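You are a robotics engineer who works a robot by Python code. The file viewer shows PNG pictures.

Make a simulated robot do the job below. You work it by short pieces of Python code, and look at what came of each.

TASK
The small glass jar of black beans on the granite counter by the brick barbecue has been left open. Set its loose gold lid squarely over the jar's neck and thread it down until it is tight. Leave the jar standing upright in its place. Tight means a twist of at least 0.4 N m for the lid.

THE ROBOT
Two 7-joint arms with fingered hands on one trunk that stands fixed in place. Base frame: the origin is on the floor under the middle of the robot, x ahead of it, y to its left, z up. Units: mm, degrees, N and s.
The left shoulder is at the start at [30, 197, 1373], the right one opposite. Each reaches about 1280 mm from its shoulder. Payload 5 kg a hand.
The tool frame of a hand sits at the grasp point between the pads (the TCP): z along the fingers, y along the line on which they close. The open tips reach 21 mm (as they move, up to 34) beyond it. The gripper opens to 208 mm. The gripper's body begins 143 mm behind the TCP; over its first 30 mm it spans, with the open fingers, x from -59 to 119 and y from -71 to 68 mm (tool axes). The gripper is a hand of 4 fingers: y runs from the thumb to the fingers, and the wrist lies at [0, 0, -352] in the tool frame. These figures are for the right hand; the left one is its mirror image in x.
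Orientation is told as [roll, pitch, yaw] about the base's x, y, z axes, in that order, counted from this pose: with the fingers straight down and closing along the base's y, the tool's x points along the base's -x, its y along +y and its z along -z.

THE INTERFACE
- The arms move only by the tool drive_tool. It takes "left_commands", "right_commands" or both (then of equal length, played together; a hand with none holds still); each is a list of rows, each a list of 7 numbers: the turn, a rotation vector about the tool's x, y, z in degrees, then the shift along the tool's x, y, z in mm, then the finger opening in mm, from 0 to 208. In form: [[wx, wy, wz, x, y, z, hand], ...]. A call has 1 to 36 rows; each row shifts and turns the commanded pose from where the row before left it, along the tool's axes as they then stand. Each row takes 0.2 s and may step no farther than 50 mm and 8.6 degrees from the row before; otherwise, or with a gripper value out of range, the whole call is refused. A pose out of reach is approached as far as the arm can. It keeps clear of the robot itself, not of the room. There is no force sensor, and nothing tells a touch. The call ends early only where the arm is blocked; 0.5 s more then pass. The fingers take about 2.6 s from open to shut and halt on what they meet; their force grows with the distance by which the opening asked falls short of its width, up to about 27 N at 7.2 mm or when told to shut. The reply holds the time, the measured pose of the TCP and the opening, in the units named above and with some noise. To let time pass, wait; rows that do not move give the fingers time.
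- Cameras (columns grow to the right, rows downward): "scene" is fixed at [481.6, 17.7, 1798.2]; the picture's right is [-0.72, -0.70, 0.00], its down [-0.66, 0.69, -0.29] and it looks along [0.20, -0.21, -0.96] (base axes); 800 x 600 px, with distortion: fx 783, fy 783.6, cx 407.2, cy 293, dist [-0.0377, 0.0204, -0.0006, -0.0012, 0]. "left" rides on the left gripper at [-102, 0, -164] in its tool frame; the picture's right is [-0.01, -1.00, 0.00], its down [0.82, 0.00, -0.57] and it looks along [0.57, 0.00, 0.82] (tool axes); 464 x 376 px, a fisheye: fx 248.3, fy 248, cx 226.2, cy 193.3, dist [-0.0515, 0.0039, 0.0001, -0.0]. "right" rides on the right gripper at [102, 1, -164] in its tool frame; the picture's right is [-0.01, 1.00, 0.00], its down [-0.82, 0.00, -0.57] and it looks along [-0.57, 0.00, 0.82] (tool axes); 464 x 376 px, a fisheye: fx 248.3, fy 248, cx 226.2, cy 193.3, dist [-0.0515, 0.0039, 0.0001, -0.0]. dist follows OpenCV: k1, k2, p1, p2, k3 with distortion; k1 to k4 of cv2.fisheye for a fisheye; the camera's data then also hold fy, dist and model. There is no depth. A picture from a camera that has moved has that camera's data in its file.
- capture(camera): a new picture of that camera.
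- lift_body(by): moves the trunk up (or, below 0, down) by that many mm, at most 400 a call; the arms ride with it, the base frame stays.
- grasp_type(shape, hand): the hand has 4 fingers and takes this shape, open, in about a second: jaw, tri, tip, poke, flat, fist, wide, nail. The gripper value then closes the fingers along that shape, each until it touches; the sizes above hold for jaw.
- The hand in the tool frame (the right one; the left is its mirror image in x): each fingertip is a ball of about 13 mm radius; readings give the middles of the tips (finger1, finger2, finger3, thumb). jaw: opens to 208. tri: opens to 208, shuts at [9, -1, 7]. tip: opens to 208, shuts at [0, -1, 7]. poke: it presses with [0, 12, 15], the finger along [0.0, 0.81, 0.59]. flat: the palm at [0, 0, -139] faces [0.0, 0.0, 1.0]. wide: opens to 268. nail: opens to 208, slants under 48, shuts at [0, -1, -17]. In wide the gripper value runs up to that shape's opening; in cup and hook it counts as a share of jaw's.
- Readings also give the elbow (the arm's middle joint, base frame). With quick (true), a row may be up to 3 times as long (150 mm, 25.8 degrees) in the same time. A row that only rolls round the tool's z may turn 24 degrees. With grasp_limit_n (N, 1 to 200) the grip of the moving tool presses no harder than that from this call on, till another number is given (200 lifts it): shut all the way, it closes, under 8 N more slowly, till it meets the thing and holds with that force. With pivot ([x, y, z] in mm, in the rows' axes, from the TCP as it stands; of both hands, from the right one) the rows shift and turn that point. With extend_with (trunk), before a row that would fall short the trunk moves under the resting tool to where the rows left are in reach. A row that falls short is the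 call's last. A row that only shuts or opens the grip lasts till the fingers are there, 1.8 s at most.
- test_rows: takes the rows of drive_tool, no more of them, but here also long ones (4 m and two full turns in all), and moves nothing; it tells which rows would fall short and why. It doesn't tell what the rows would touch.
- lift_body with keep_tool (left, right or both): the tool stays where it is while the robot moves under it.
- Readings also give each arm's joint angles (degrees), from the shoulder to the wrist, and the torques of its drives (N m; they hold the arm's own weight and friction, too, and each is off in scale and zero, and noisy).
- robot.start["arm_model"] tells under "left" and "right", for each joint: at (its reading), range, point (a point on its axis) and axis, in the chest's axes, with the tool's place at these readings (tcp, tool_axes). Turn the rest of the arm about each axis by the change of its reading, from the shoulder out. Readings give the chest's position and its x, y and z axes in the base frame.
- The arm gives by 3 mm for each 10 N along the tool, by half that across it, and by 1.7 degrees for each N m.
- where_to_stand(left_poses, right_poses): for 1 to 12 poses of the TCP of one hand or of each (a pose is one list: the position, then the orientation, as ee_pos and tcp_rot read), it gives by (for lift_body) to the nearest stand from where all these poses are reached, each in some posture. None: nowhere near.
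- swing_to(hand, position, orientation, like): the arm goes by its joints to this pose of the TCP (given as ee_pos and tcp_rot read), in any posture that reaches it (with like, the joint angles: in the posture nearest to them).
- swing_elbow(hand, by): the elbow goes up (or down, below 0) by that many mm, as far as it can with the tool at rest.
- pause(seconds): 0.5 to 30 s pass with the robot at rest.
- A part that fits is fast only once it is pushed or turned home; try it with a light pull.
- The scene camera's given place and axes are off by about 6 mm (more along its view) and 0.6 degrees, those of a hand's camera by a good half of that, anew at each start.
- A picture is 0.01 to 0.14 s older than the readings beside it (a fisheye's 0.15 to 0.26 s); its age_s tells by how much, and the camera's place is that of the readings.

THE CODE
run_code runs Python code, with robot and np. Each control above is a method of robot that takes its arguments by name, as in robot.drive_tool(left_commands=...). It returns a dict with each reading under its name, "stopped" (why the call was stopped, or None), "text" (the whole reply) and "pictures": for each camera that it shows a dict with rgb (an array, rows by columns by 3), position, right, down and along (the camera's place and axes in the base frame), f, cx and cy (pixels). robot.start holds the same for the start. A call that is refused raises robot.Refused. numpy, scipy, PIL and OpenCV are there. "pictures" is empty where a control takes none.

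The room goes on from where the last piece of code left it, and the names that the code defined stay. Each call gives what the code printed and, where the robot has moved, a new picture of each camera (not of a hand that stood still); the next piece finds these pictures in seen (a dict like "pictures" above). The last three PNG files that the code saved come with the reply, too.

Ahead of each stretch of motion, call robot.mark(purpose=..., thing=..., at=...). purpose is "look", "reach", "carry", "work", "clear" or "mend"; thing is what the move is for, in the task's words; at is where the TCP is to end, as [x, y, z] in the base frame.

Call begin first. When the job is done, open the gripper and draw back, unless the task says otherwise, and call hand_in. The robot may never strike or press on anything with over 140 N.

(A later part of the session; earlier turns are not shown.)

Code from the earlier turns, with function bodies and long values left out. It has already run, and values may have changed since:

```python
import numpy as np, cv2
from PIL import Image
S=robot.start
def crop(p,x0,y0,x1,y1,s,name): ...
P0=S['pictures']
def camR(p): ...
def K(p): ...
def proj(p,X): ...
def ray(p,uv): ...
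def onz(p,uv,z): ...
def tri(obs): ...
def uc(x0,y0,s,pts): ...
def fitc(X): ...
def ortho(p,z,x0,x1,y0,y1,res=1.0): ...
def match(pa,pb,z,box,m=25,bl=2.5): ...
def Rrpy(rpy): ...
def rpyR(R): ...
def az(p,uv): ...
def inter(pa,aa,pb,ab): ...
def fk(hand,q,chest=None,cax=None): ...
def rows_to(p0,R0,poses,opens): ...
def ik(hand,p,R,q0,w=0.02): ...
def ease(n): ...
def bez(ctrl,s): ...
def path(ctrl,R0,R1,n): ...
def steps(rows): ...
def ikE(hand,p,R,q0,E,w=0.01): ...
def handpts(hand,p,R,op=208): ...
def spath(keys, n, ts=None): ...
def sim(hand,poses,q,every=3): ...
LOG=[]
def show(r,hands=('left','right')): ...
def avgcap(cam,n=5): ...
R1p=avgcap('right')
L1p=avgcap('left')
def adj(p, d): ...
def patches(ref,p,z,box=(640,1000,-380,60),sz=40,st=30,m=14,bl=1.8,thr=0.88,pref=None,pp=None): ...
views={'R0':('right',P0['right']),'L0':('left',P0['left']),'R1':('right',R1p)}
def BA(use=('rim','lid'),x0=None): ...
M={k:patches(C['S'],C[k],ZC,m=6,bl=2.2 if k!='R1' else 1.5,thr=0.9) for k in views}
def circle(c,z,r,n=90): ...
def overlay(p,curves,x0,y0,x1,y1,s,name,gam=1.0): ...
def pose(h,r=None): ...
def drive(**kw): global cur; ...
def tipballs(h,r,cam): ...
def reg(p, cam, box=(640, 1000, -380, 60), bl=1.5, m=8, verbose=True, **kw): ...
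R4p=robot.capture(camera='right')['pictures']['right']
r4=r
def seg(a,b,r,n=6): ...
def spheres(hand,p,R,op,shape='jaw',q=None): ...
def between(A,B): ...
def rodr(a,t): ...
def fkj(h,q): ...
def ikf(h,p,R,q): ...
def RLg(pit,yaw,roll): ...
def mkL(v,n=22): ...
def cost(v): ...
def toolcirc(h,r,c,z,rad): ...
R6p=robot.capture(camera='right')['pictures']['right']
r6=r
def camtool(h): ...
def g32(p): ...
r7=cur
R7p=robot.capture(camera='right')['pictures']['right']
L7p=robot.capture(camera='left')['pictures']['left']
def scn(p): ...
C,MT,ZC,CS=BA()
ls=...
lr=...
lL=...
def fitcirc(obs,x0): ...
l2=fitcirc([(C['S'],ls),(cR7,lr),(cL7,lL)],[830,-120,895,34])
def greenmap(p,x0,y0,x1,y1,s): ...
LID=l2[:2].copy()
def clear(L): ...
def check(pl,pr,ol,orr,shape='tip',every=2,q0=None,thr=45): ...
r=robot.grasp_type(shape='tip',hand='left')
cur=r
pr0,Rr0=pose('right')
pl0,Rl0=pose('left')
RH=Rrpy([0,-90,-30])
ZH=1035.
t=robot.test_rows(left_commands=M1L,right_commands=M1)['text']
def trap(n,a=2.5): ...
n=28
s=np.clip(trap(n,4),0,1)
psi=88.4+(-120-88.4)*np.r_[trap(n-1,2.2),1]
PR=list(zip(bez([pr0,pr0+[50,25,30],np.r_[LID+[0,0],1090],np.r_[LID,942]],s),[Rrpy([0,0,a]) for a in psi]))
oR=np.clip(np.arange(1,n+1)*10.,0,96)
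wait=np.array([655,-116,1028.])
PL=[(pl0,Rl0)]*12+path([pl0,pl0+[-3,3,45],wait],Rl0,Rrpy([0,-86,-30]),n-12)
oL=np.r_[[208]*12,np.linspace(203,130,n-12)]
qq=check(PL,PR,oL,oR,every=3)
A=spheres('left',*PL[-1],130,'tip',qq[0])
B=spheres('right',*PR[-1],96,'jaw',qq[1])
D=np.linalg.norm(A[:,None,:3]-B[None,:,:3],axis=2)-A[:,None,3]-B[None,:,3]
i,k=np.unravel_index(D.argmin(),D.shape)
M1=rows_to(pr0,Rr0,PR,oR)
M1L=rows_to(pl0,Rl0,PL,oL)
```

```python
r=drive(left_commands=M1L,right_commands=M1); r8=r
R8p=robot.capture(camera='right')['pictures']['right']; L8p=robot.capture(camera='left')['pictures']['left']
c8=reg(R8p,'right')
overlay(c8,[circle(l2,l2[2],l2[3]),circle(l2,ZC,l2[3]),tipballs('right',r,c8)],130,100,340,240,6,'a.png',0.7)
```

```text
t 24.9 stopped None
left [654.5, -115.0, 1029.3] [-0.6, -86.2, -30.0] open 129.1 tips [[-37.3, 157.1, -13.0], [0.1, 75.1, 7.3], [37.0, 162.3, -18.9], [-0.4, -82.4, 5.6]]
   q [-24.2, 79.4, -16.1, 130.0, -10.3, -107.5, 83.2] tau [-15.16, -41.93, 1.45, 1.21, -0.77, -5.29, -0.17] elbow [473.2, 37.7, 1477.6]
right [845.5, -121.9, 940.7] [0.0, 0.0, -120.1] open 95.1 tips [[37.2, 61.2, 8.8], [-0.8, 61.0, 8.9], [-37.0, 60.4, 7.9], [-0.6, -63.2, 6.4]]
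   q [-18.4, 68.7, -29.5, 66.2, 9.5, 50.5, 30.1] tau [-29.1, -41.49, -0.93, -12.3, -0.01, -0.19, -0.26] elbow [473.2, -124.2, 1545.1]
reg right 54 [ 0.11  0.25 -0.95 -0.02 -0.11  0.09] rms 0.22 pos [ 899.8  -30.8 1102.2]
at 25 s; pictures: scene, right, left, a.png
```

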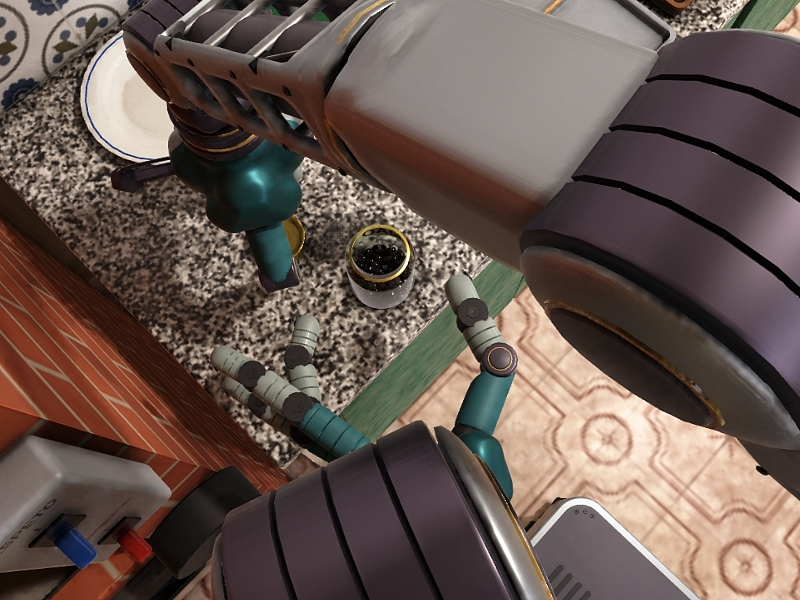

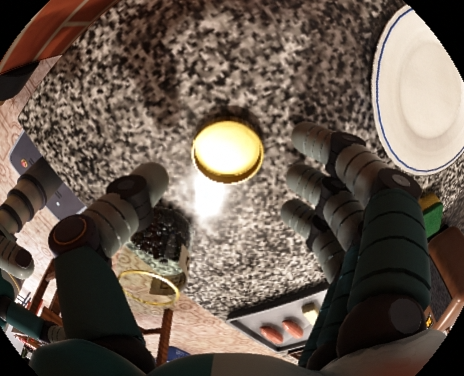

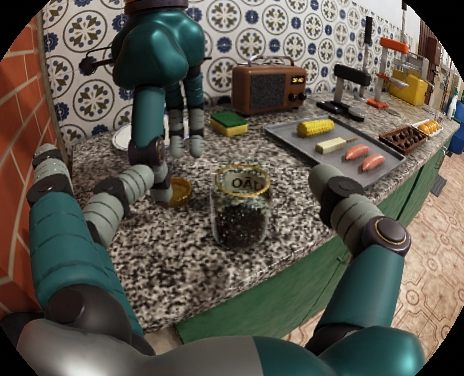

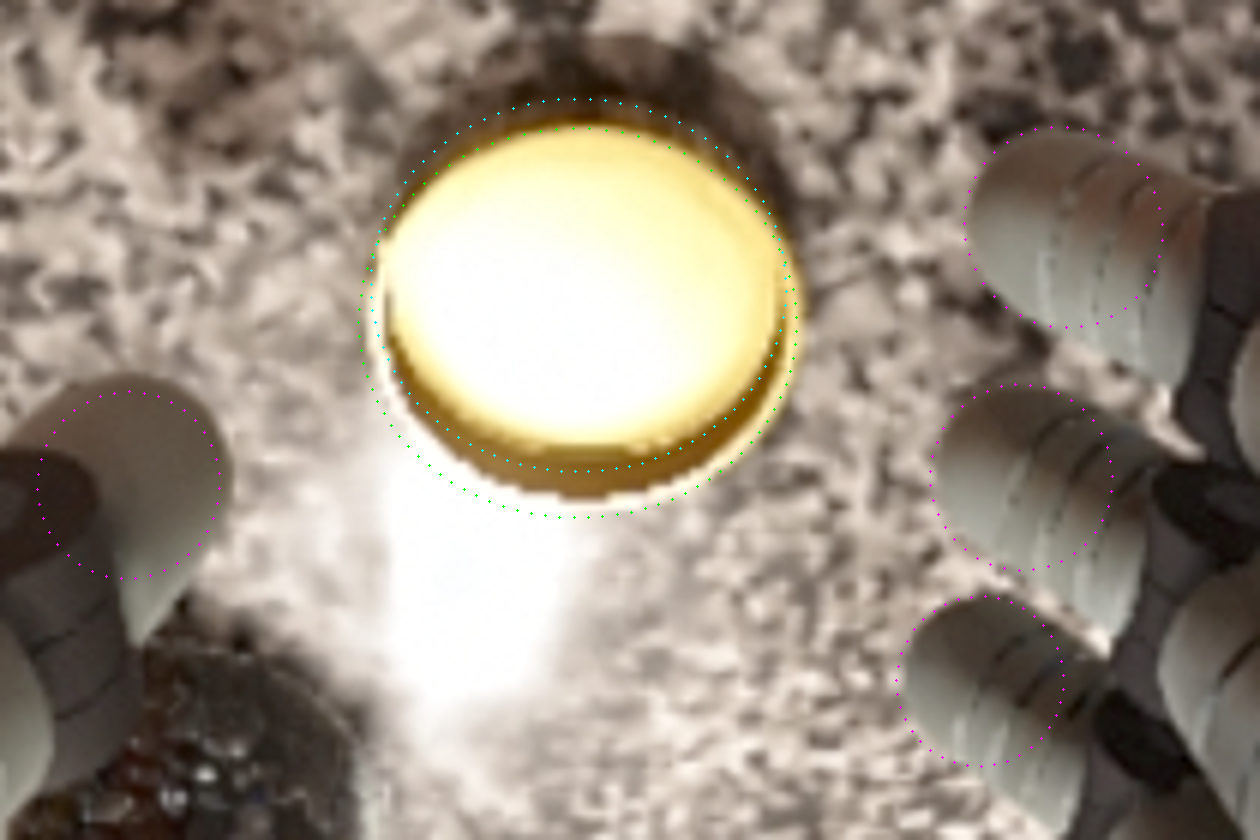

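```python
views['R8']=('right',R8p); M['R8']=patches(C['S'],c8,ZC,m=5,bl=1.5,thr=0.9)
cL8=reg(L8p,'left',box=(640,900,-380,40),bl=2.2,thr=0.85); views['L8']=('left',L8p); M['L8']=patches(C['S'],cL8,ZC,box=(640,900,-380,40),m=5,bl=2.2,thr=0.87)
C,MT,ZC,CS=BA(); j=CS['rim']; JAR=j[:2].copy()
c8=reg(R8p,'right'); cR7=reg(R7p,'right'); cL7=reg(L7p,'left',box=(640,900,-380,40),bl=2.2,thr=0.85)
l8=uc(130,100,6,[(366,320),(385,238),(430,178),(500,136),(585,121),(680,138),(755,195),(800,280),(797,365),(755,445),(680,500),(590,517),(395,425)])
l2=fitcirc([(C['S'],ls),(cR7,lr),(cL7,lL),(c8,l8)],l2); LID=l2[:2].copy()
# TCP as seen by the camera (registered picture minus calibrated mount)
def tcp_from_cam(h,c):
    ct=CTs[h]; R=camR(c).T@camR(ct); return c['position']-R@ct['position'],R
def camtool(h,pairs):
    L=[]
    for rr0,pp in pairs:
        p,R=pose(h,rr0); L.append(np.r_[R.T@(pp['position']-p),R.T@pp['right'],R.T@pp['down'],R.T@pp['along']])
    m=np.mean(L,0); q=dict(P0[h]); q['position'],q['right'],q['down'],q['along']=m.reshape(4,3); print(h,m[:3].round(1)); return q
CTs={'right':adj(camtool('right',((S,P0['right']),(r4,R4p),(r6,R6p),(LOG[0],R1p),(r7,R7p),(r8,R8p))),MT['right']),'left':adj(camtool('left',((S,P0['left']),(LOG[0],L1p),(r7,L7p),(r8,L8p))),MT['left'])}
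for nm,c_,r_ in (('R8',c8,r8),('R7',cR7,r7),('R4',reg(R4p,'right'),r4)):
    a,B=tcp_from_cam('right',c_); print(nm,a.round(1),rpyR(B).round(2),r_['right_ee_pos'],r_['right_tcp_rot'])
```

```text
reg left 35 [ 0.33  0.46 -0.46  0.04  0.18 -0.15] rms 0.16 pos [ 518.5  -32.2 1146.2]
scene [-1.35 -7.4   8.47 -0.2  -0.31 -0.1 ] 
right [-0.26 -3.27 -0.36 -0.45 -0.08 -0.26] [0.43 0.72 0.86 0.07 0.08 0.09] 
left [-2.3  -0.76 -5.21  0.04  0.12  0.04] [0.72 0.81 0.89 0.09 0.09 0.1 ] 
z 880.1 1.1 rim [ 720.  -174.7  972.5   32.4] [0.4 0.4 1.  0.1] lid [770.2 -20.6 894.   33.9] [0.5 0.5 1.3 0.2] rms 0.33
[[ 0.09 -0.18  0.76 -0.07 -0.04 -0.09]
 [-0.17  0.01  0.49  0.03 -0.03  0.03]
 [-0.03  0.23  0.73 -0.05  0.13 -0.  ]
 [-0.6  -0.48  0.63  0.03 -0.02 -0.08]
 [ 0.14  0.29 -0.9  -0.06 -0.04 -0.02]
 [ 0.26 -0.53 -0.6   0.08  0.03  0.06]
 [-0.35 -0.29 -0.4  -0.04 -0.03  0.07]
 [ 0.07  0.35 -0.66 -0.01 -0.06  0.08]
 [ 0.31  0.2  -0.29  0.03  0.1  -0.09]]
reg right 54 [ 0.15  0.31 -0.67 -0.02 -0.08  0.08] rms 0.19 pos [ 899.7  -30.9 1102.2]
reg right 69 [ 0.12 -0.63 -0.64  0.06  0.04  0.06] rms 0.11 pos [ 717.4 -279.1 1194. ]
reg left 34 [-0.25 -0.02 -0.28 -0.   -0.04  0.08] rms 0.16 pos [ 519.4  -66.3 1084.6]
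circle [ 845.8 -120.2  894.2   34.4] rms 0.63
right [ 102.3    0.3 -162.6]
left [-103.5   -0.5 -163.6]
reg right 44 [-0.5  -0.58  0.78  0.03 -0.05 -0.11] rms 0.18 pos [ 764.  -125.8 1065.1]
R8 [ 846.  -122.1  941.6] [  -0.19   -0.19 -120.17] [845.5, -121.9, 940.7] [0.0, 0.0, -120.1]
R7 [ 719.3 -173.8 1033. ] [ 3.900e-01 -2.000e-02  8.842e+01] [718.9, -172.8, 1033.5] [0.3, 0.0, 88.4]
R4 [767.3 -20.9 903.8] [ 0.23  0.12 87.89] [766.6, -20.3, 903.8] [0.3, 0.1, 87.8]
at 25 s; pictures: none, as the robot has not moved
```

```python
p,R=tcp_from_cam('right',c8); tgt=np.array([846.0,-120.2,902.3])
ps=path([p,np.r_[tgt[:2],918],tgt],R,R,5)
rows=rows_to(p,R,ps,[91,86,82,82,82])+[[0,0,0,0,0,0,82]]
r=drive(right_commands=rows); r9=r
R9p=robot.capture(camera='right')['pictures']['right']; L9p=robot.capture(camera='left')['pictures']['left']
c9=reg(R9p,'right'); a,B=tcp_from_cam('right',c9); print(a.round(1),rpyR(B).round(2))
overlay(c9,[circle(l2,l2[2],l2[3]),circle(l2,ZC,l2[3]),tipballs('right',r,c9)],130,110,340,240,6,'a.png',0.9)
cL9=reg(L9p,'left',box=(640,900,-380,40),bl=2.2,thr=0.85)
overlay(cL9,[circle(l2,l2[2],l2[3]),circle(l2,ZC,l2[3]),tipballs('right',r,cL9)],140,150,220,225,12,'b.png',0.7)
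```

```text
t 26.6 stopped None
right [845.6, -119.7, 904.3] [0.1, -0.1, -120.0] open 83.0 tips [[37.3, 53.2, 7.7], [0.2, 54.1, 7.5], [-37.5, 55.2, 7.9], [-0.1, -56.7, 5.4]]
   q [-17.2, 71.7, -28.9, 65.1, 9.7, 48.2, 30.2] tau [-27.42, -40.03, -2.51, -12.14, -0.08, 0.45, -0.15] elbow [482.6, -123.3, 1520.9]
reg right 52 [-0.4   0.22  1.01  0.01 -0.11 -0.05] rms 0.22 pos [ 898.8  -28.9 1064.7]
[ 846.4 -120.4  903.8] [ 1.1000e-01 -7.0000e-02 -1.1999e+02]
reg left 31 [ 0.27  0.12 -0.64  0.02  0.07 -0.01] rms 0.13 pos [ 518.3  -32.2 1146.3]
at 27 s; pictures: scene, right, a.png, b.png
```

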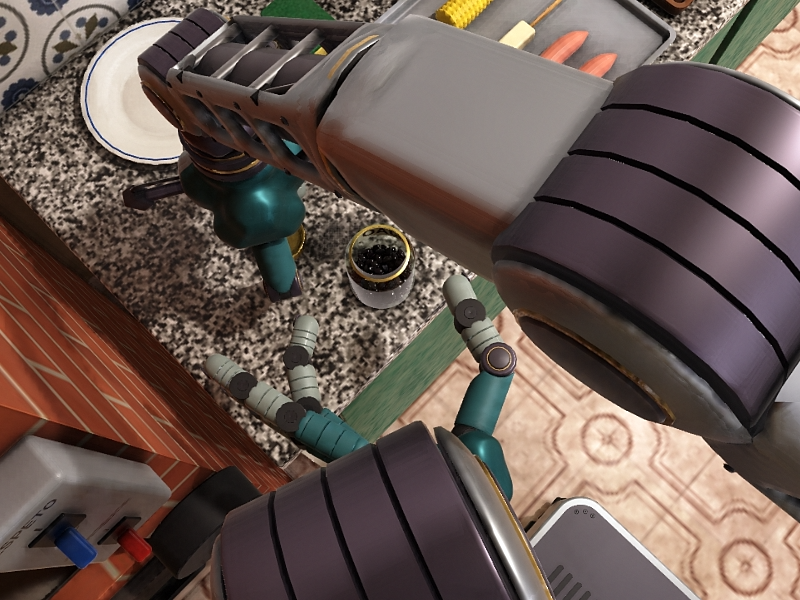

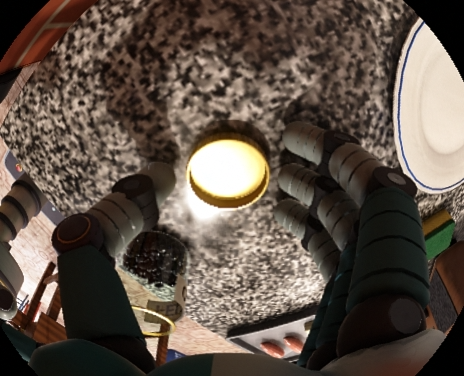

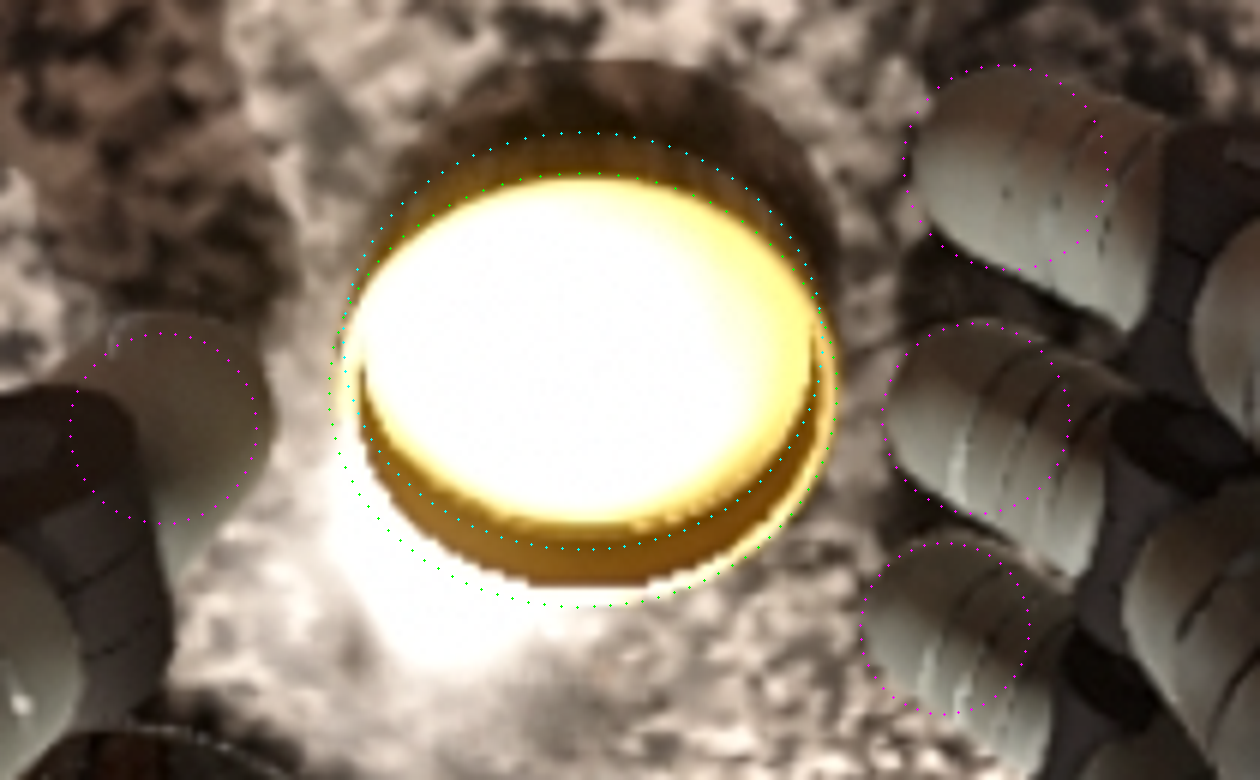

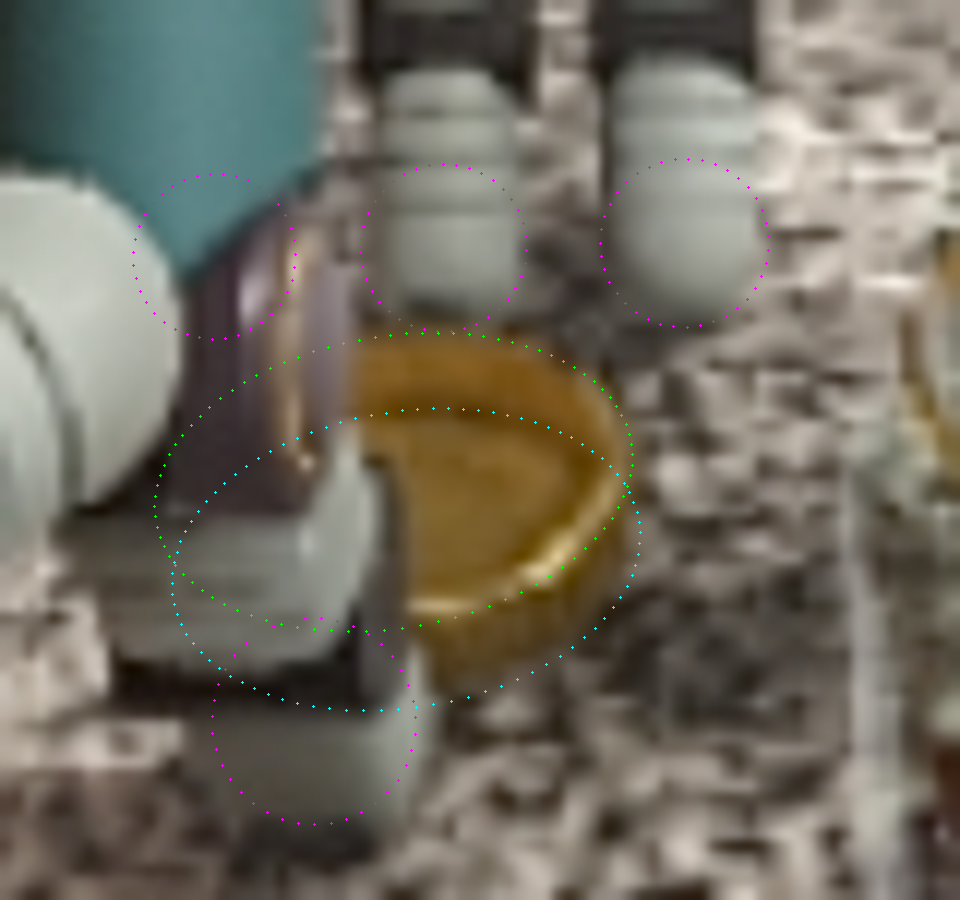

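```python
r=drive(right_commands=[[0,0,0,0,0,0,58]]*4,grasp_limit_n=4); r10=r
R10p=robot.capture(camera='right')['pictures']['right']
c10=reg(R10p,'right'); a,B=tcp_from_cam('right',c10); print(a.round(1),rpyR(B).round(2))
overlay(c10,[circle(l2,l2[2],l2[3]),circle(l2,ZC,l2[3]),tipballs('right',r,c10)],130,110,340,240,6,'a.png',0.9)
```

```text
t 28.1 stopped None
right [846.8, -119.8, 903.7] [0.1, -0.1, -120.1] open 61.6 tips [[37.0, 43.0, 8.4], [0.4, 45.9, 9.0], [-37.1, 43.0, 8.5], [0.0, -45.8, 5.9]]
   q [-17.2, 71.6, -28.9, 65.2, 9.7, 48.2, 30.3] tau [-28.34, -40.61, -1.19, -11.07, -0.03, 0.18, -0.12] elbow [482.6, -123.3, 1520.9]
reg right 50 [-1.1   0.31  0.96  0.12 -0.09 -0.07] rms 0.2 pos [ 898.7  -29.4 1064.9]
[ 846.1 -120.9  904. ] [ 1.4000e-01 -1.0000e-01 -1.2005e+02]
at 28 s; pictures: scene, right, a.png
```

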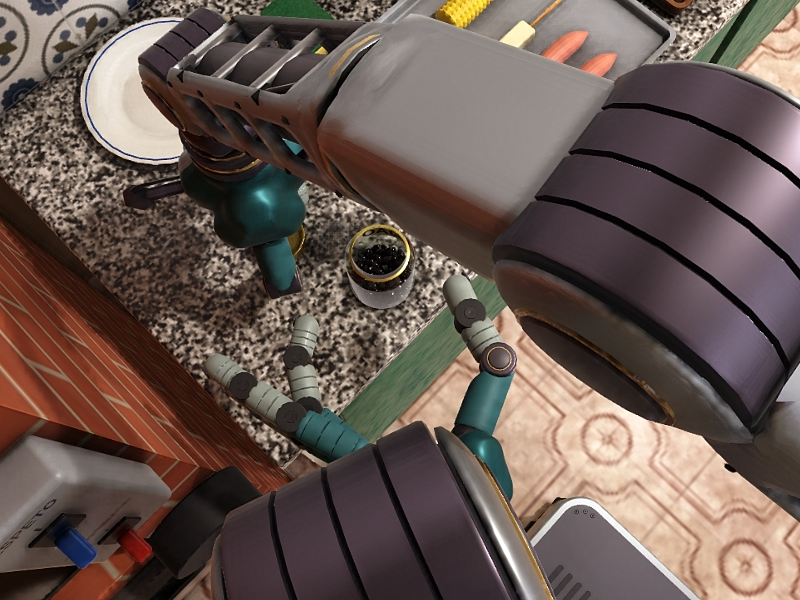

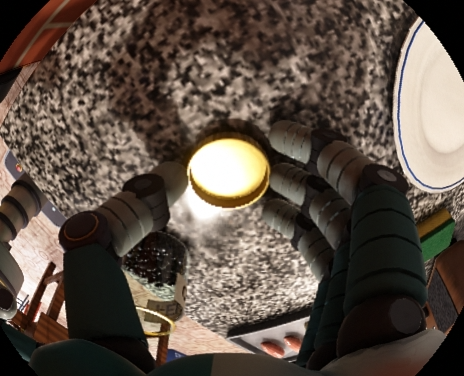

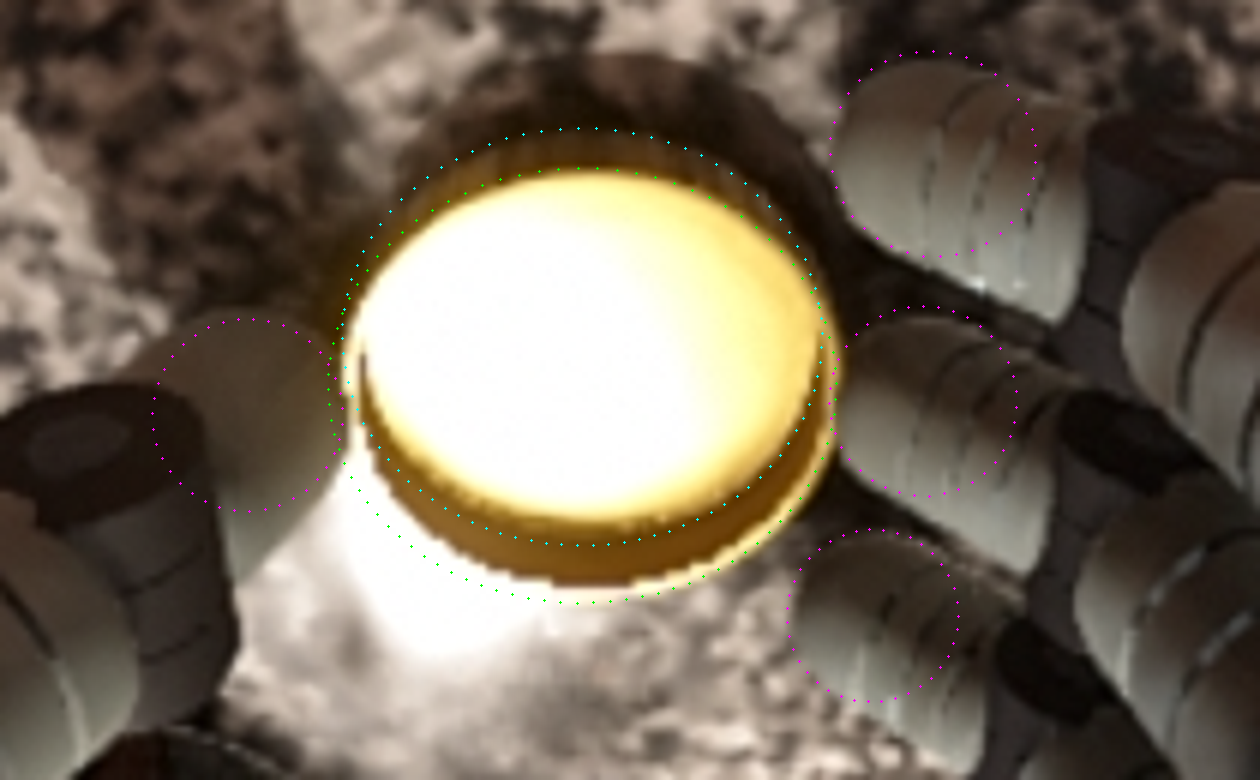

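```python
r=drive(right_commands=[[0,0,0,0,0,-4,58],[0,0,0,0,0,-6,58],[0,0,0,0,0,-5,58],[0,0,0,0,0,0,58],[0,0,0,0,0,0,58]]); r11=r
R11p=robot.capture(camera='right')['pictures']['right']
def strip(pics,curves,box=(170,120,290,220),s=6,name='a.png',gam=1.0,h='right'):
    ims=[]
    for pp in pics:
        q=dict(CTs[h]); q['rgb']=pp['rgb']; overlay(q,curves,*box,s,'/tmp/t.png',gam); ims.append(np.array(Image.open('/tmp/t.png')))
    Image.fromarray(np.hstack(ims)).save(name); 
strip([R10p,R11p],[circle((0,0.8),9.7,34.2),circle((0,0.8),23.8,34.2)],name='s1.png')
```

```text
t 29.2 stopped None
right [846.1, -119.3, 916.6] [-0.1, -0.1, -120.1] open 61.1 tips [[37.1, 42.4, 7.6], [0.4, 45.9, 9.0], [-37.3, 41.9, 7.9], [0.0, -45.8, 5.9]]
   q [-17.9, 70.9, -29.9, 65.5, 10.8, 49.1, 29.6] tau [-28.74, -40.71, -1.68, -12.05, 0.01, -0.13, -0.21] elbow [476.2, -124.0, 1530.7]
at 29 s; pictures: scene, right, t.png, s1.png
```

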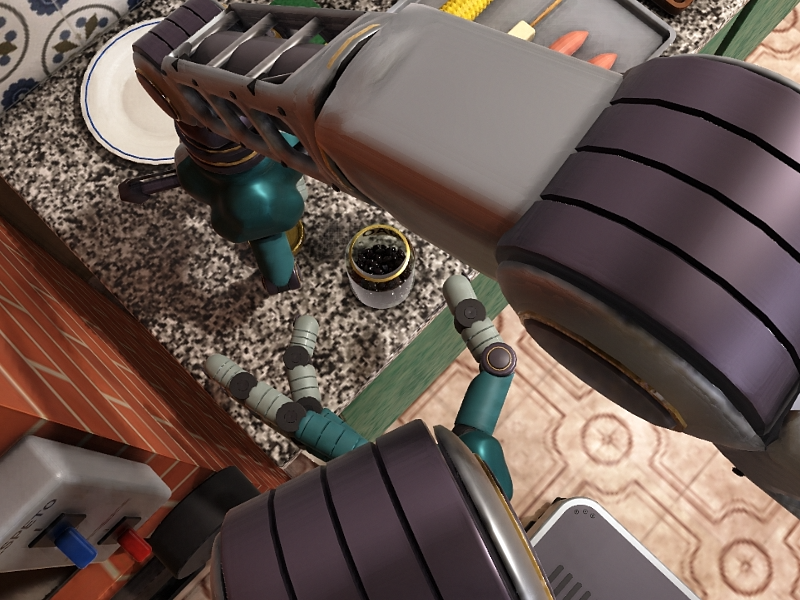

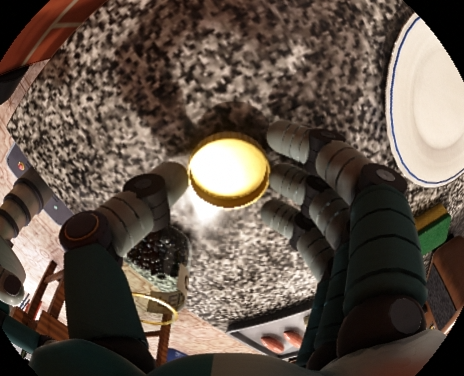

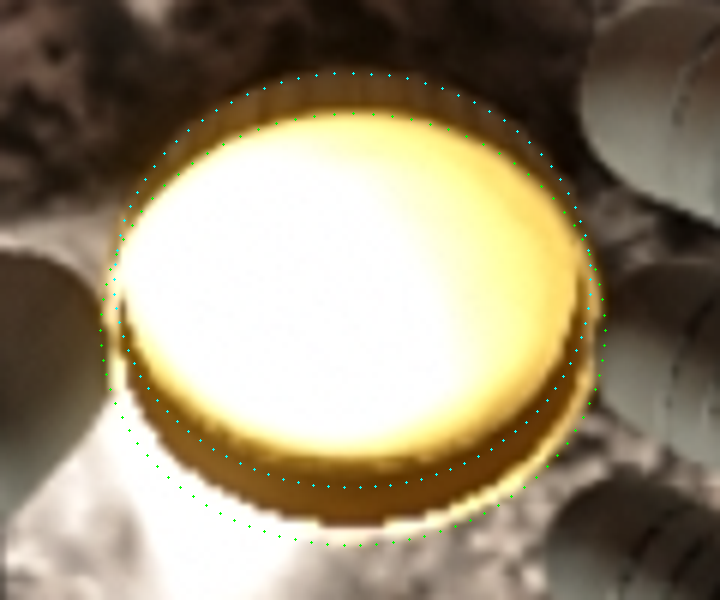

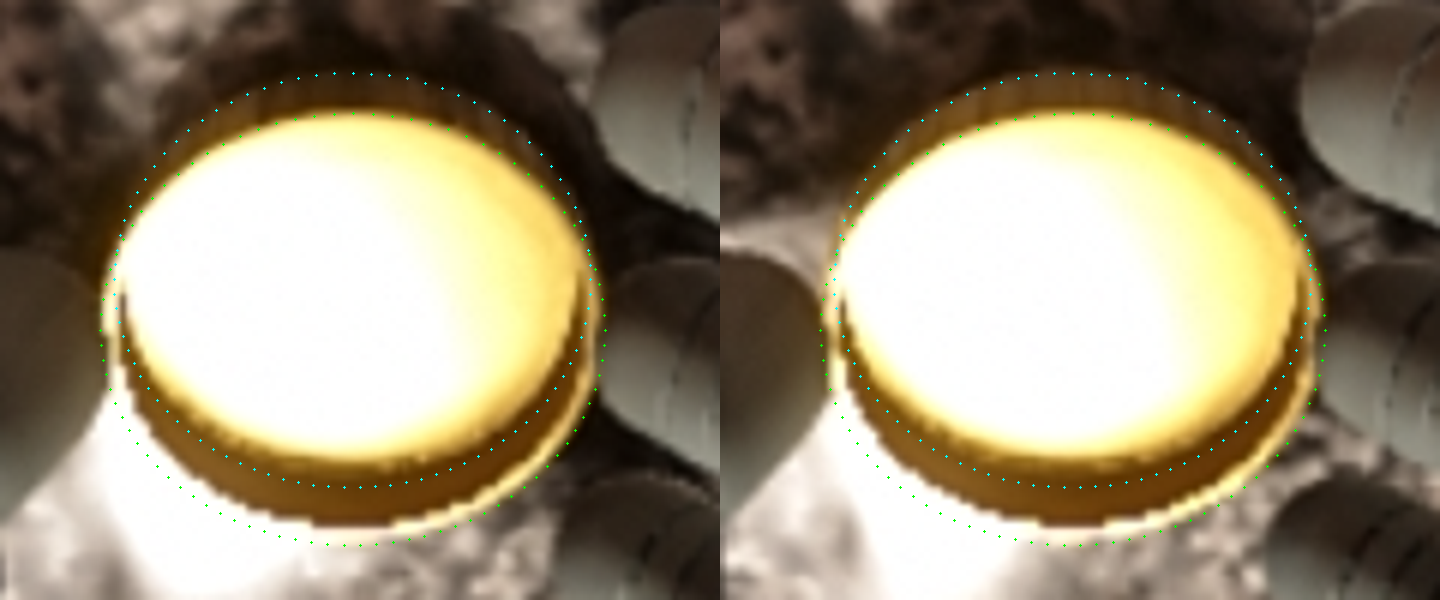

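```python
c11=reg(R11p,'right'); pr0,Rr0=tcp_from_cam('right',c11); print(pr0.round(1),rpyR(Rr0).round(2))
pl0,Rl0=tcp_from_cam('left',cL9); print(pl0.round(1),rpyR(Rl0).round(2),cur['left_ee_pos'],cur['left_tcp_rot'])
ZH=1035.; RH=Rrpy([0,-90,-30]); lidc=np.array([846.3,-120.5,ZH]); gH=lidc-RH[:,2]*6
n=12; PR2=path([pr0,np.r_[846.0,-120.3,ZH+16.8]],Rr0,Rr0,8); PR2+=[PR2[-1]]*(n-8)
PL2=path([pl0,pl0+[60,15,8],gH-RH[:,2]*60,gH],Rl0,RH,n); oL=np.r_[[130]*4,np.linspace(126,92,n-4)]
qq=check(PL2,PR2,oL,[62]*n,every=1)
A=spheres('left',*PL2[-1],92,'tip'); B=spheres('right',*PR2[-1],62,'jaw'); D=np.linalg.norm(A[:,None,:3]-B[None,:,:3],axis=2)-A[:,None,3]-B[None,:,3]
i,k=np.unravel_index(D.argmin(),D.shape); print(A[i].round(),B[k].round(),D.min())
rl_=rows_to(pl0,Rl0,PL2,oL); rr_=rows_to(pr0,Rr0,PR2,[58]*n); print(steps(rl_),steps(rr_),robot.test_rows(left_commands=rl_,right_commands=rr_)['text'])
```

```text
reg right 52 [-0.6   1.02  0.81  0.03  0.01  0.01] rms 0.21 pos [ 898.8  -28.8 1078.2]
[ 845.8 -120.   917.3] [-5.0000e-02 -7.0000e-02 -1.2006e+02]
[ 655.4 -114.8 1028.4] [ -0.14 -86.21 -30.28] [654.6, -114.9, 1029.3] [-0.2, -86.2, -29.9]
0 L [ 663. -113. 1029.] [ -24   79  -17  128  -11 -106   84] elb [ 472.   43. 1481.] {'bbq': 39, 'crankhub': 19} | R [ 846. -120.  927.] 29 {'counter': 21} btw 24
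1 L [ 675. -110. 1031.] [ -23   79  -17  127  -12 -105   84] elb [ 472.   47. 1483.] {'bbq': 36, 'crankhub': 18, 'jar': 42} | R [ 846. -120.  943.] 29 {'counter': 37} btw 30
2 L [ 691. -107. 1032.] [ -23   78  -18  126  -12 -103   85] elb [ 473.   52. 1486.] {'bbq': 33, 'crankhub': 22, 'jar': 33} | R [ 846. -120.  963.] 29 {} btw 27
3 L [ 709. -104. 1033.] [ -23   78  -19  124  -13 -102   86] elb [ 474.   57. 1488.] {'bbq': 30, 'crankhub': 27, 'jar': 27} | R [ 846. -120.  985.] 29 {} btw 20
4 L [ 730. -101. 1034.] [ -22   78  -20  121  -14 -100   87] elb [ 476.   62. 1489.] {'bbq': 27, 'crankhub': 34, 'jar': 27} | R [ 846. -120. 1006.] 29 {} btw 23
5 L [ 751.  -99. 1035.] [-22  78 -20 119 -14 -98  88] elb [ 477.   67. 1489.] {'bbq': 26, 'crankhub': 34, 'jar': 28} | R [ 846. -120. 1026.] 30 {} btw 22
6 L [ 772.  -99. 1035.] [-21  78 -20 116 -15 -96  89] elb [ 478.   70. 1488.] {'bbq': 26, 'crankhub': 34, 'jar': 28} | R [ 846. -120. 1042.] 30 {} btw 24
7 L [ 792. -101. 1035.] [-21  78 -21 113 -15 -94  90] elb [ 479.   72. 1485.] {'bbq': 28, 'crankhub': 30, 'jar': 25} | R [ 846. -120. 1052.] 30 {} btw 27
8 L [ 810. -105. 1035.] [-21  78 -21 111 -15 -92  90] elb [ 480.   72. 1482.] {'bbq': 32, 'crankhub': 24, 'jar': 24} | R [ 846. -120. 1052.] 30 {} btw 32
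9 L [ 824. -109. 1035.] [-21  78 -20 109 -15 -90  90] elb [ 481.   72. 1480.] {'bbq': 36, 'crankhub': 22, 'jar': 24} | R [ 846. -120. 1052.] 30 {} btw 36
10 L [ 834. -114. 1035.] [-21  79 -20 107 -15 -89  91] elb [ 481.   71. 1477.] {'bbq': 41, 'crankhub': 20, 'jar': 24} | R [ 846. -120. 1052.] 30 {} btw 25
11 L [ 841. -118. 1035.] [-21  79 -20 106 -14 -88  91] elb [ 481.   70. 1475.] {'bbq': 44, 'crankhub': 20, 'jar': 24} | R [ 846. -120. 1052.] 30 {} btw 17
[ 878.  -70. 1035.   15.] [ 903. -110. 1044.   15.] 17.93325456174702
(np.float64(0.4), np.float64(21.5)) (np.float64(0.0), np.float64(21.9)) every row is in reach
left fingertips at the last pose, as now bent (base frame): [[904.0, 35.0, 1073.0], [886.0, -55.0, 1036.0], [904.0, 34.0, 999.0], [805.0, -191.0, 1036.0]]
right fingertips at the last pose, as now bent (base frame): [[900.0, -109.0, 1043.0], [885.0, -143.0, 1042.0], [863.0, -173.0, 1043.0], [805.0, -97.0, 1045.0]]
at 29 s; pictures: scene
```

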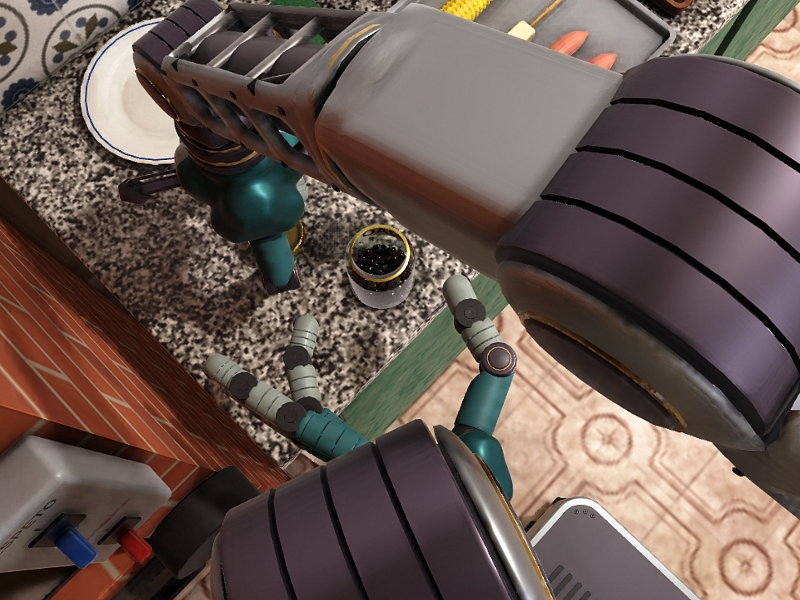

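```python
robot.mark(purpose='mend',thing='gold lid: pass it to the left hand to turn it top-up',at=gH.round(1).tolist())
r=drive(left_commands=rl_,right_commands=rr_); r12=r
R12p=robot.capture(camera='right')['pictures']['right']; L12p=robot.capture(camera='left')['pictures']['left']
c12=reg(R12p,'right',thr=0.85); pr0,Rr0=tcp_from_cam('right',c12); print(pr0.round(1),rpyR(Rr0).round(2))
def tc(p,R,c,z,rad): return p+circle(c,z,rad)@R.T
lidcur=[tc(pr0,Rr0,(0.3,0.6),9.7,34.2),tc(pr0,Rr0,(0.3,0.6),23.8,34.2)]
overlay(c12,lidcur+[tipballs('left',r,c12)],130,70,330,260,5,'a.png',0.8)
cl=adj(L12p,MT['left'])
overlay(cl,lidcur+[tipballs('left',r,cl)],140,110,320,230,6,'b.png',0.7)
```

```text
t 32.2 stopped None
left [839.6, -117.0, 1036.3] [-48.7, -89.9, 18.7] open 90.3 tips [[-37.3, 156.7, -13.1], [0.4, 58.8, 8.2], [36.8, 164.0, -20.1], [-0.4, -61.5, 5.4]]
   q [-20.9, 77.9, -20.0, 107.4, -14.3, -89.3, 90.5] tau [-18.5, -49.71, -0.33, -7.27, 0.05, -5.08, -0.17] elbow [477.2, 71.4, 1480.6]
right [844.5, -118.8, 1050.8] [-0.1, -0.1, -120.1] open 61.1 tips [[37.1, 42.4, 7.6], [0.4, 45.9, 9.0], [-37.3, 41.9, 7.9], [0.0, -45.8, 5.9]]
   q [-22.3, 61.1, -31.6, 67.2, 8.6, 57.9, 30.7] tau [-28.34, -39.2, -2.92, -13.15, -0.16, 0.06, -0.1] elbow [440.4, -128.3, 1609.6]
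reg right 35 [ 0.23 -0.06  0.69 -0.01  0.11  0.04] rms 0.14 pos [ 898.9  -29.6 1212.8]
[ 845.8 -121.  1052.1] [-6.0000e-02 -1.9000e-01 -1.2004e+02]
at 32 s; pictures: scene, right, left, a.png, b.png
```

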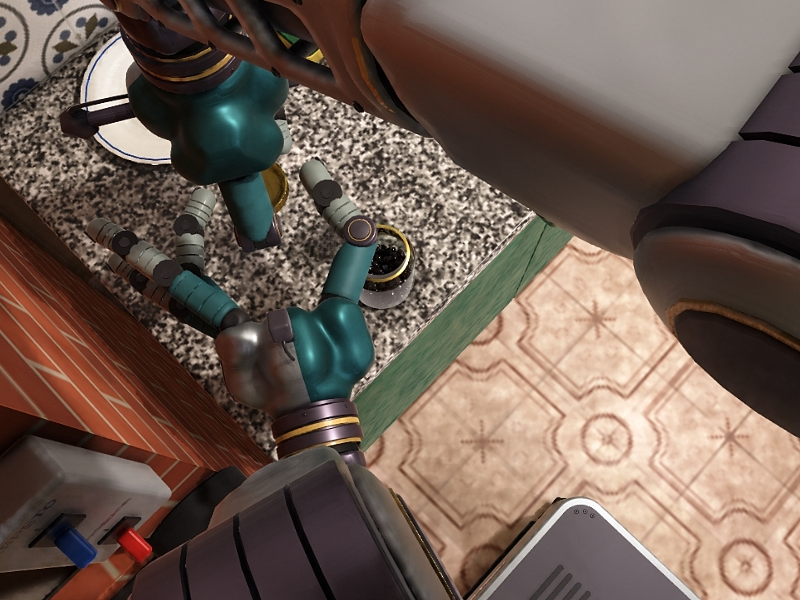

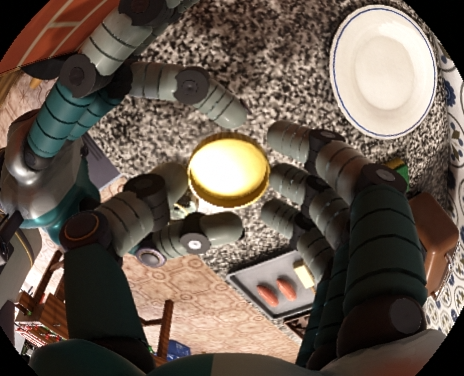

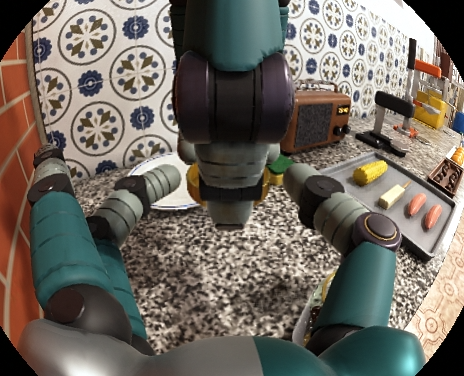

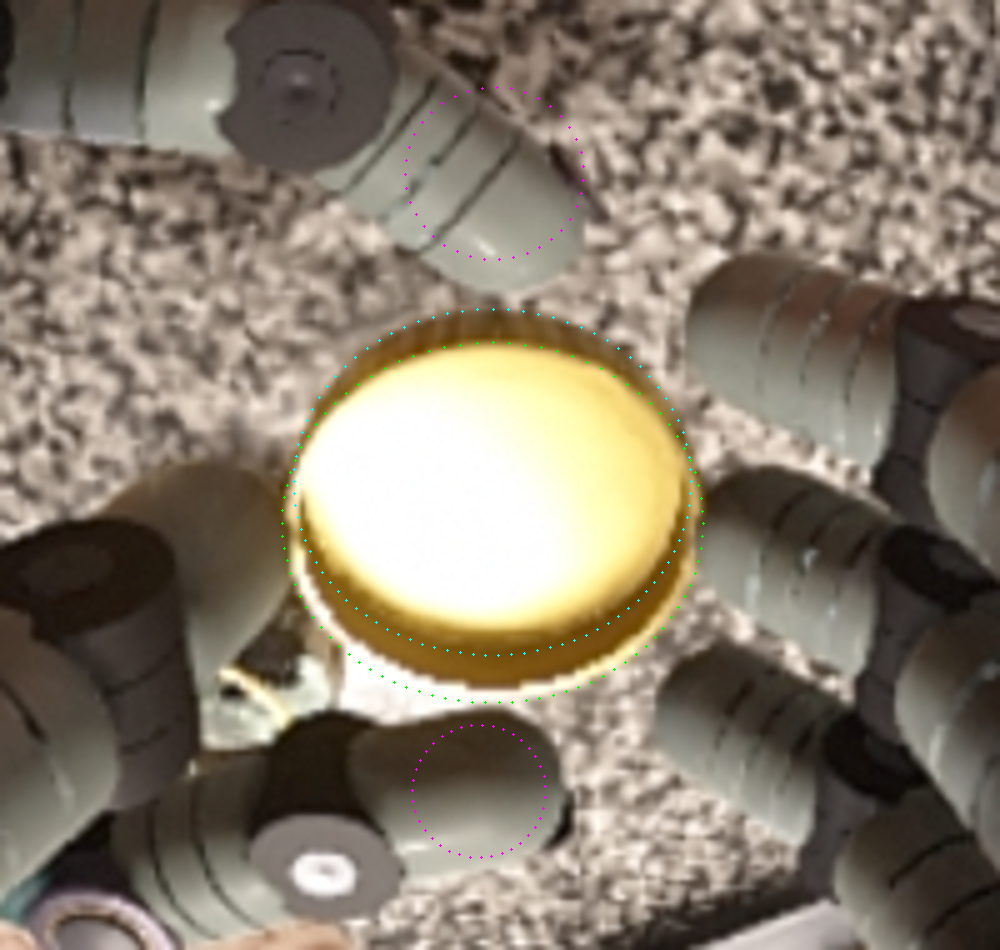

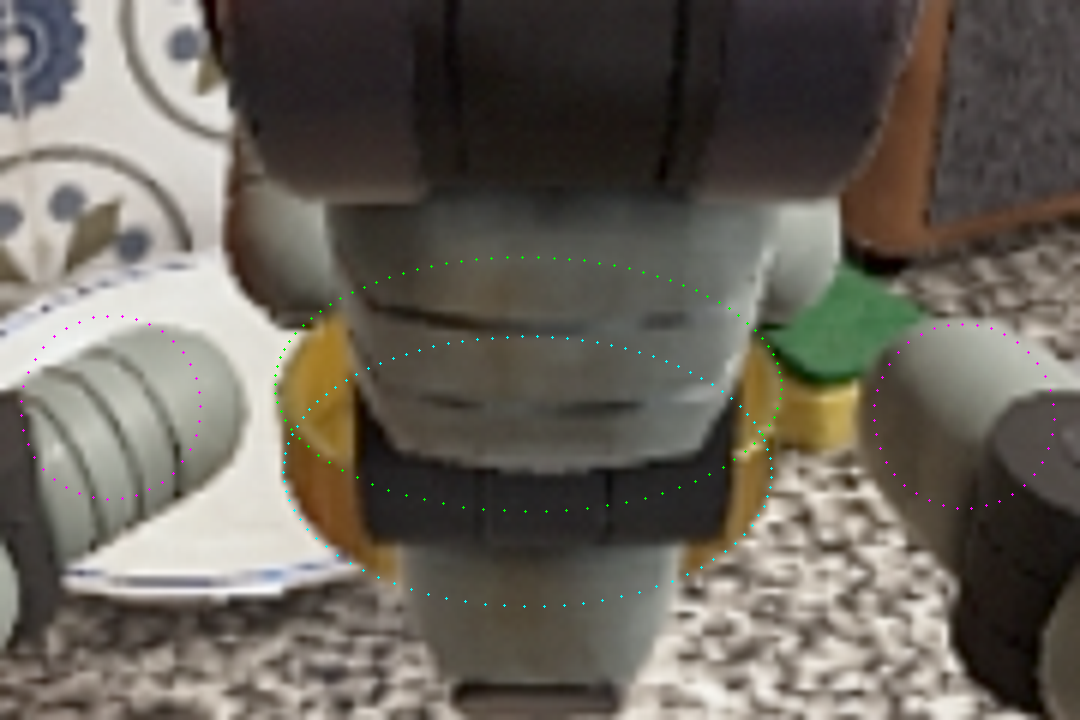

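```python
r=drive(left_commands=[[1*0,0,0,1.0,0,0,56]]+[[0,0,0,0,0,0,56]]*5,grasp_limit_n=7); r13=r; show(r,['right'])
R13p=robot.capture(camera='right')['pictures']['right']; L13p=robot.capture(camera='left')['pictures']['left']
c13=reg(R13p,'right',thr=0.85); pr0,Rr0=tcp_from_cam('right',c13); print(pr0.round(1),rpyR(Rr0).round(2))
lidcur=[tc(pr0,Rr0,(0.3,0.6),9.7,34.2),tc(pr0,Rr0,(0.3,0.6),23.8,34.2)]
overlay(c13,lidcur+[tipballs('left',r,c13)],130,70,330,260,5,'a.png',0.8)
cl=adj(L13p,MT['left'])
overlay(cl,lidcur+[tipballs('left',r,cl)],140,110,320,230,6,'b.png',0.7)
```

```text
t 33.9 stopped None
left [840.9, -116.5, 1034.3] [-43.3, -89.8, 13.4] open 64.8 tips [[-36.5, 135.4, 2.0], [0.2, 44.0, 8.3], [36.9, 134.1, 1.1], [0.4, -47.4, 5.0]]
   q [-20.9, 78.0, -20.0, 107.3, -14.3, -89.2, 90.5] tau [-20.37, -48.3, 1.61, -7.17, -0.92, -5.26, -0.1] elbow [477.2, 71.4, 1480.6]
t 33.9 stopped None
right [844.3, -119.2, 1050.7] [-0.2, -0.2, -120.1] open 61.4 tips [[37.1, 42.4, 7.6], [-0.8, 44.6, 9.5], [-37.3, 41.9, 7.9], [0.0, -45.8, 5.9]]
   q [-22.3, 61.1, -31.6, 67.2, 8.5, 57.9, 30.7] tau [-30.57, -39.94, -0.79, -14.6, 0.37, -0.87, 0.08] elbow [440.4, -128.3, 1609.6]
reg right 37 [ 0.11  0.25  0.72 -0.    0.09  0.03] rms 0.14 pos [ 898.6  -30.1 1212.9]
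[ 845.3 -121.5 1052.3] [-1.0000e-01 -2.4000e-01 -1.2006e+02]
at 34 s; pictures: scene, left, a.png, b.png
```

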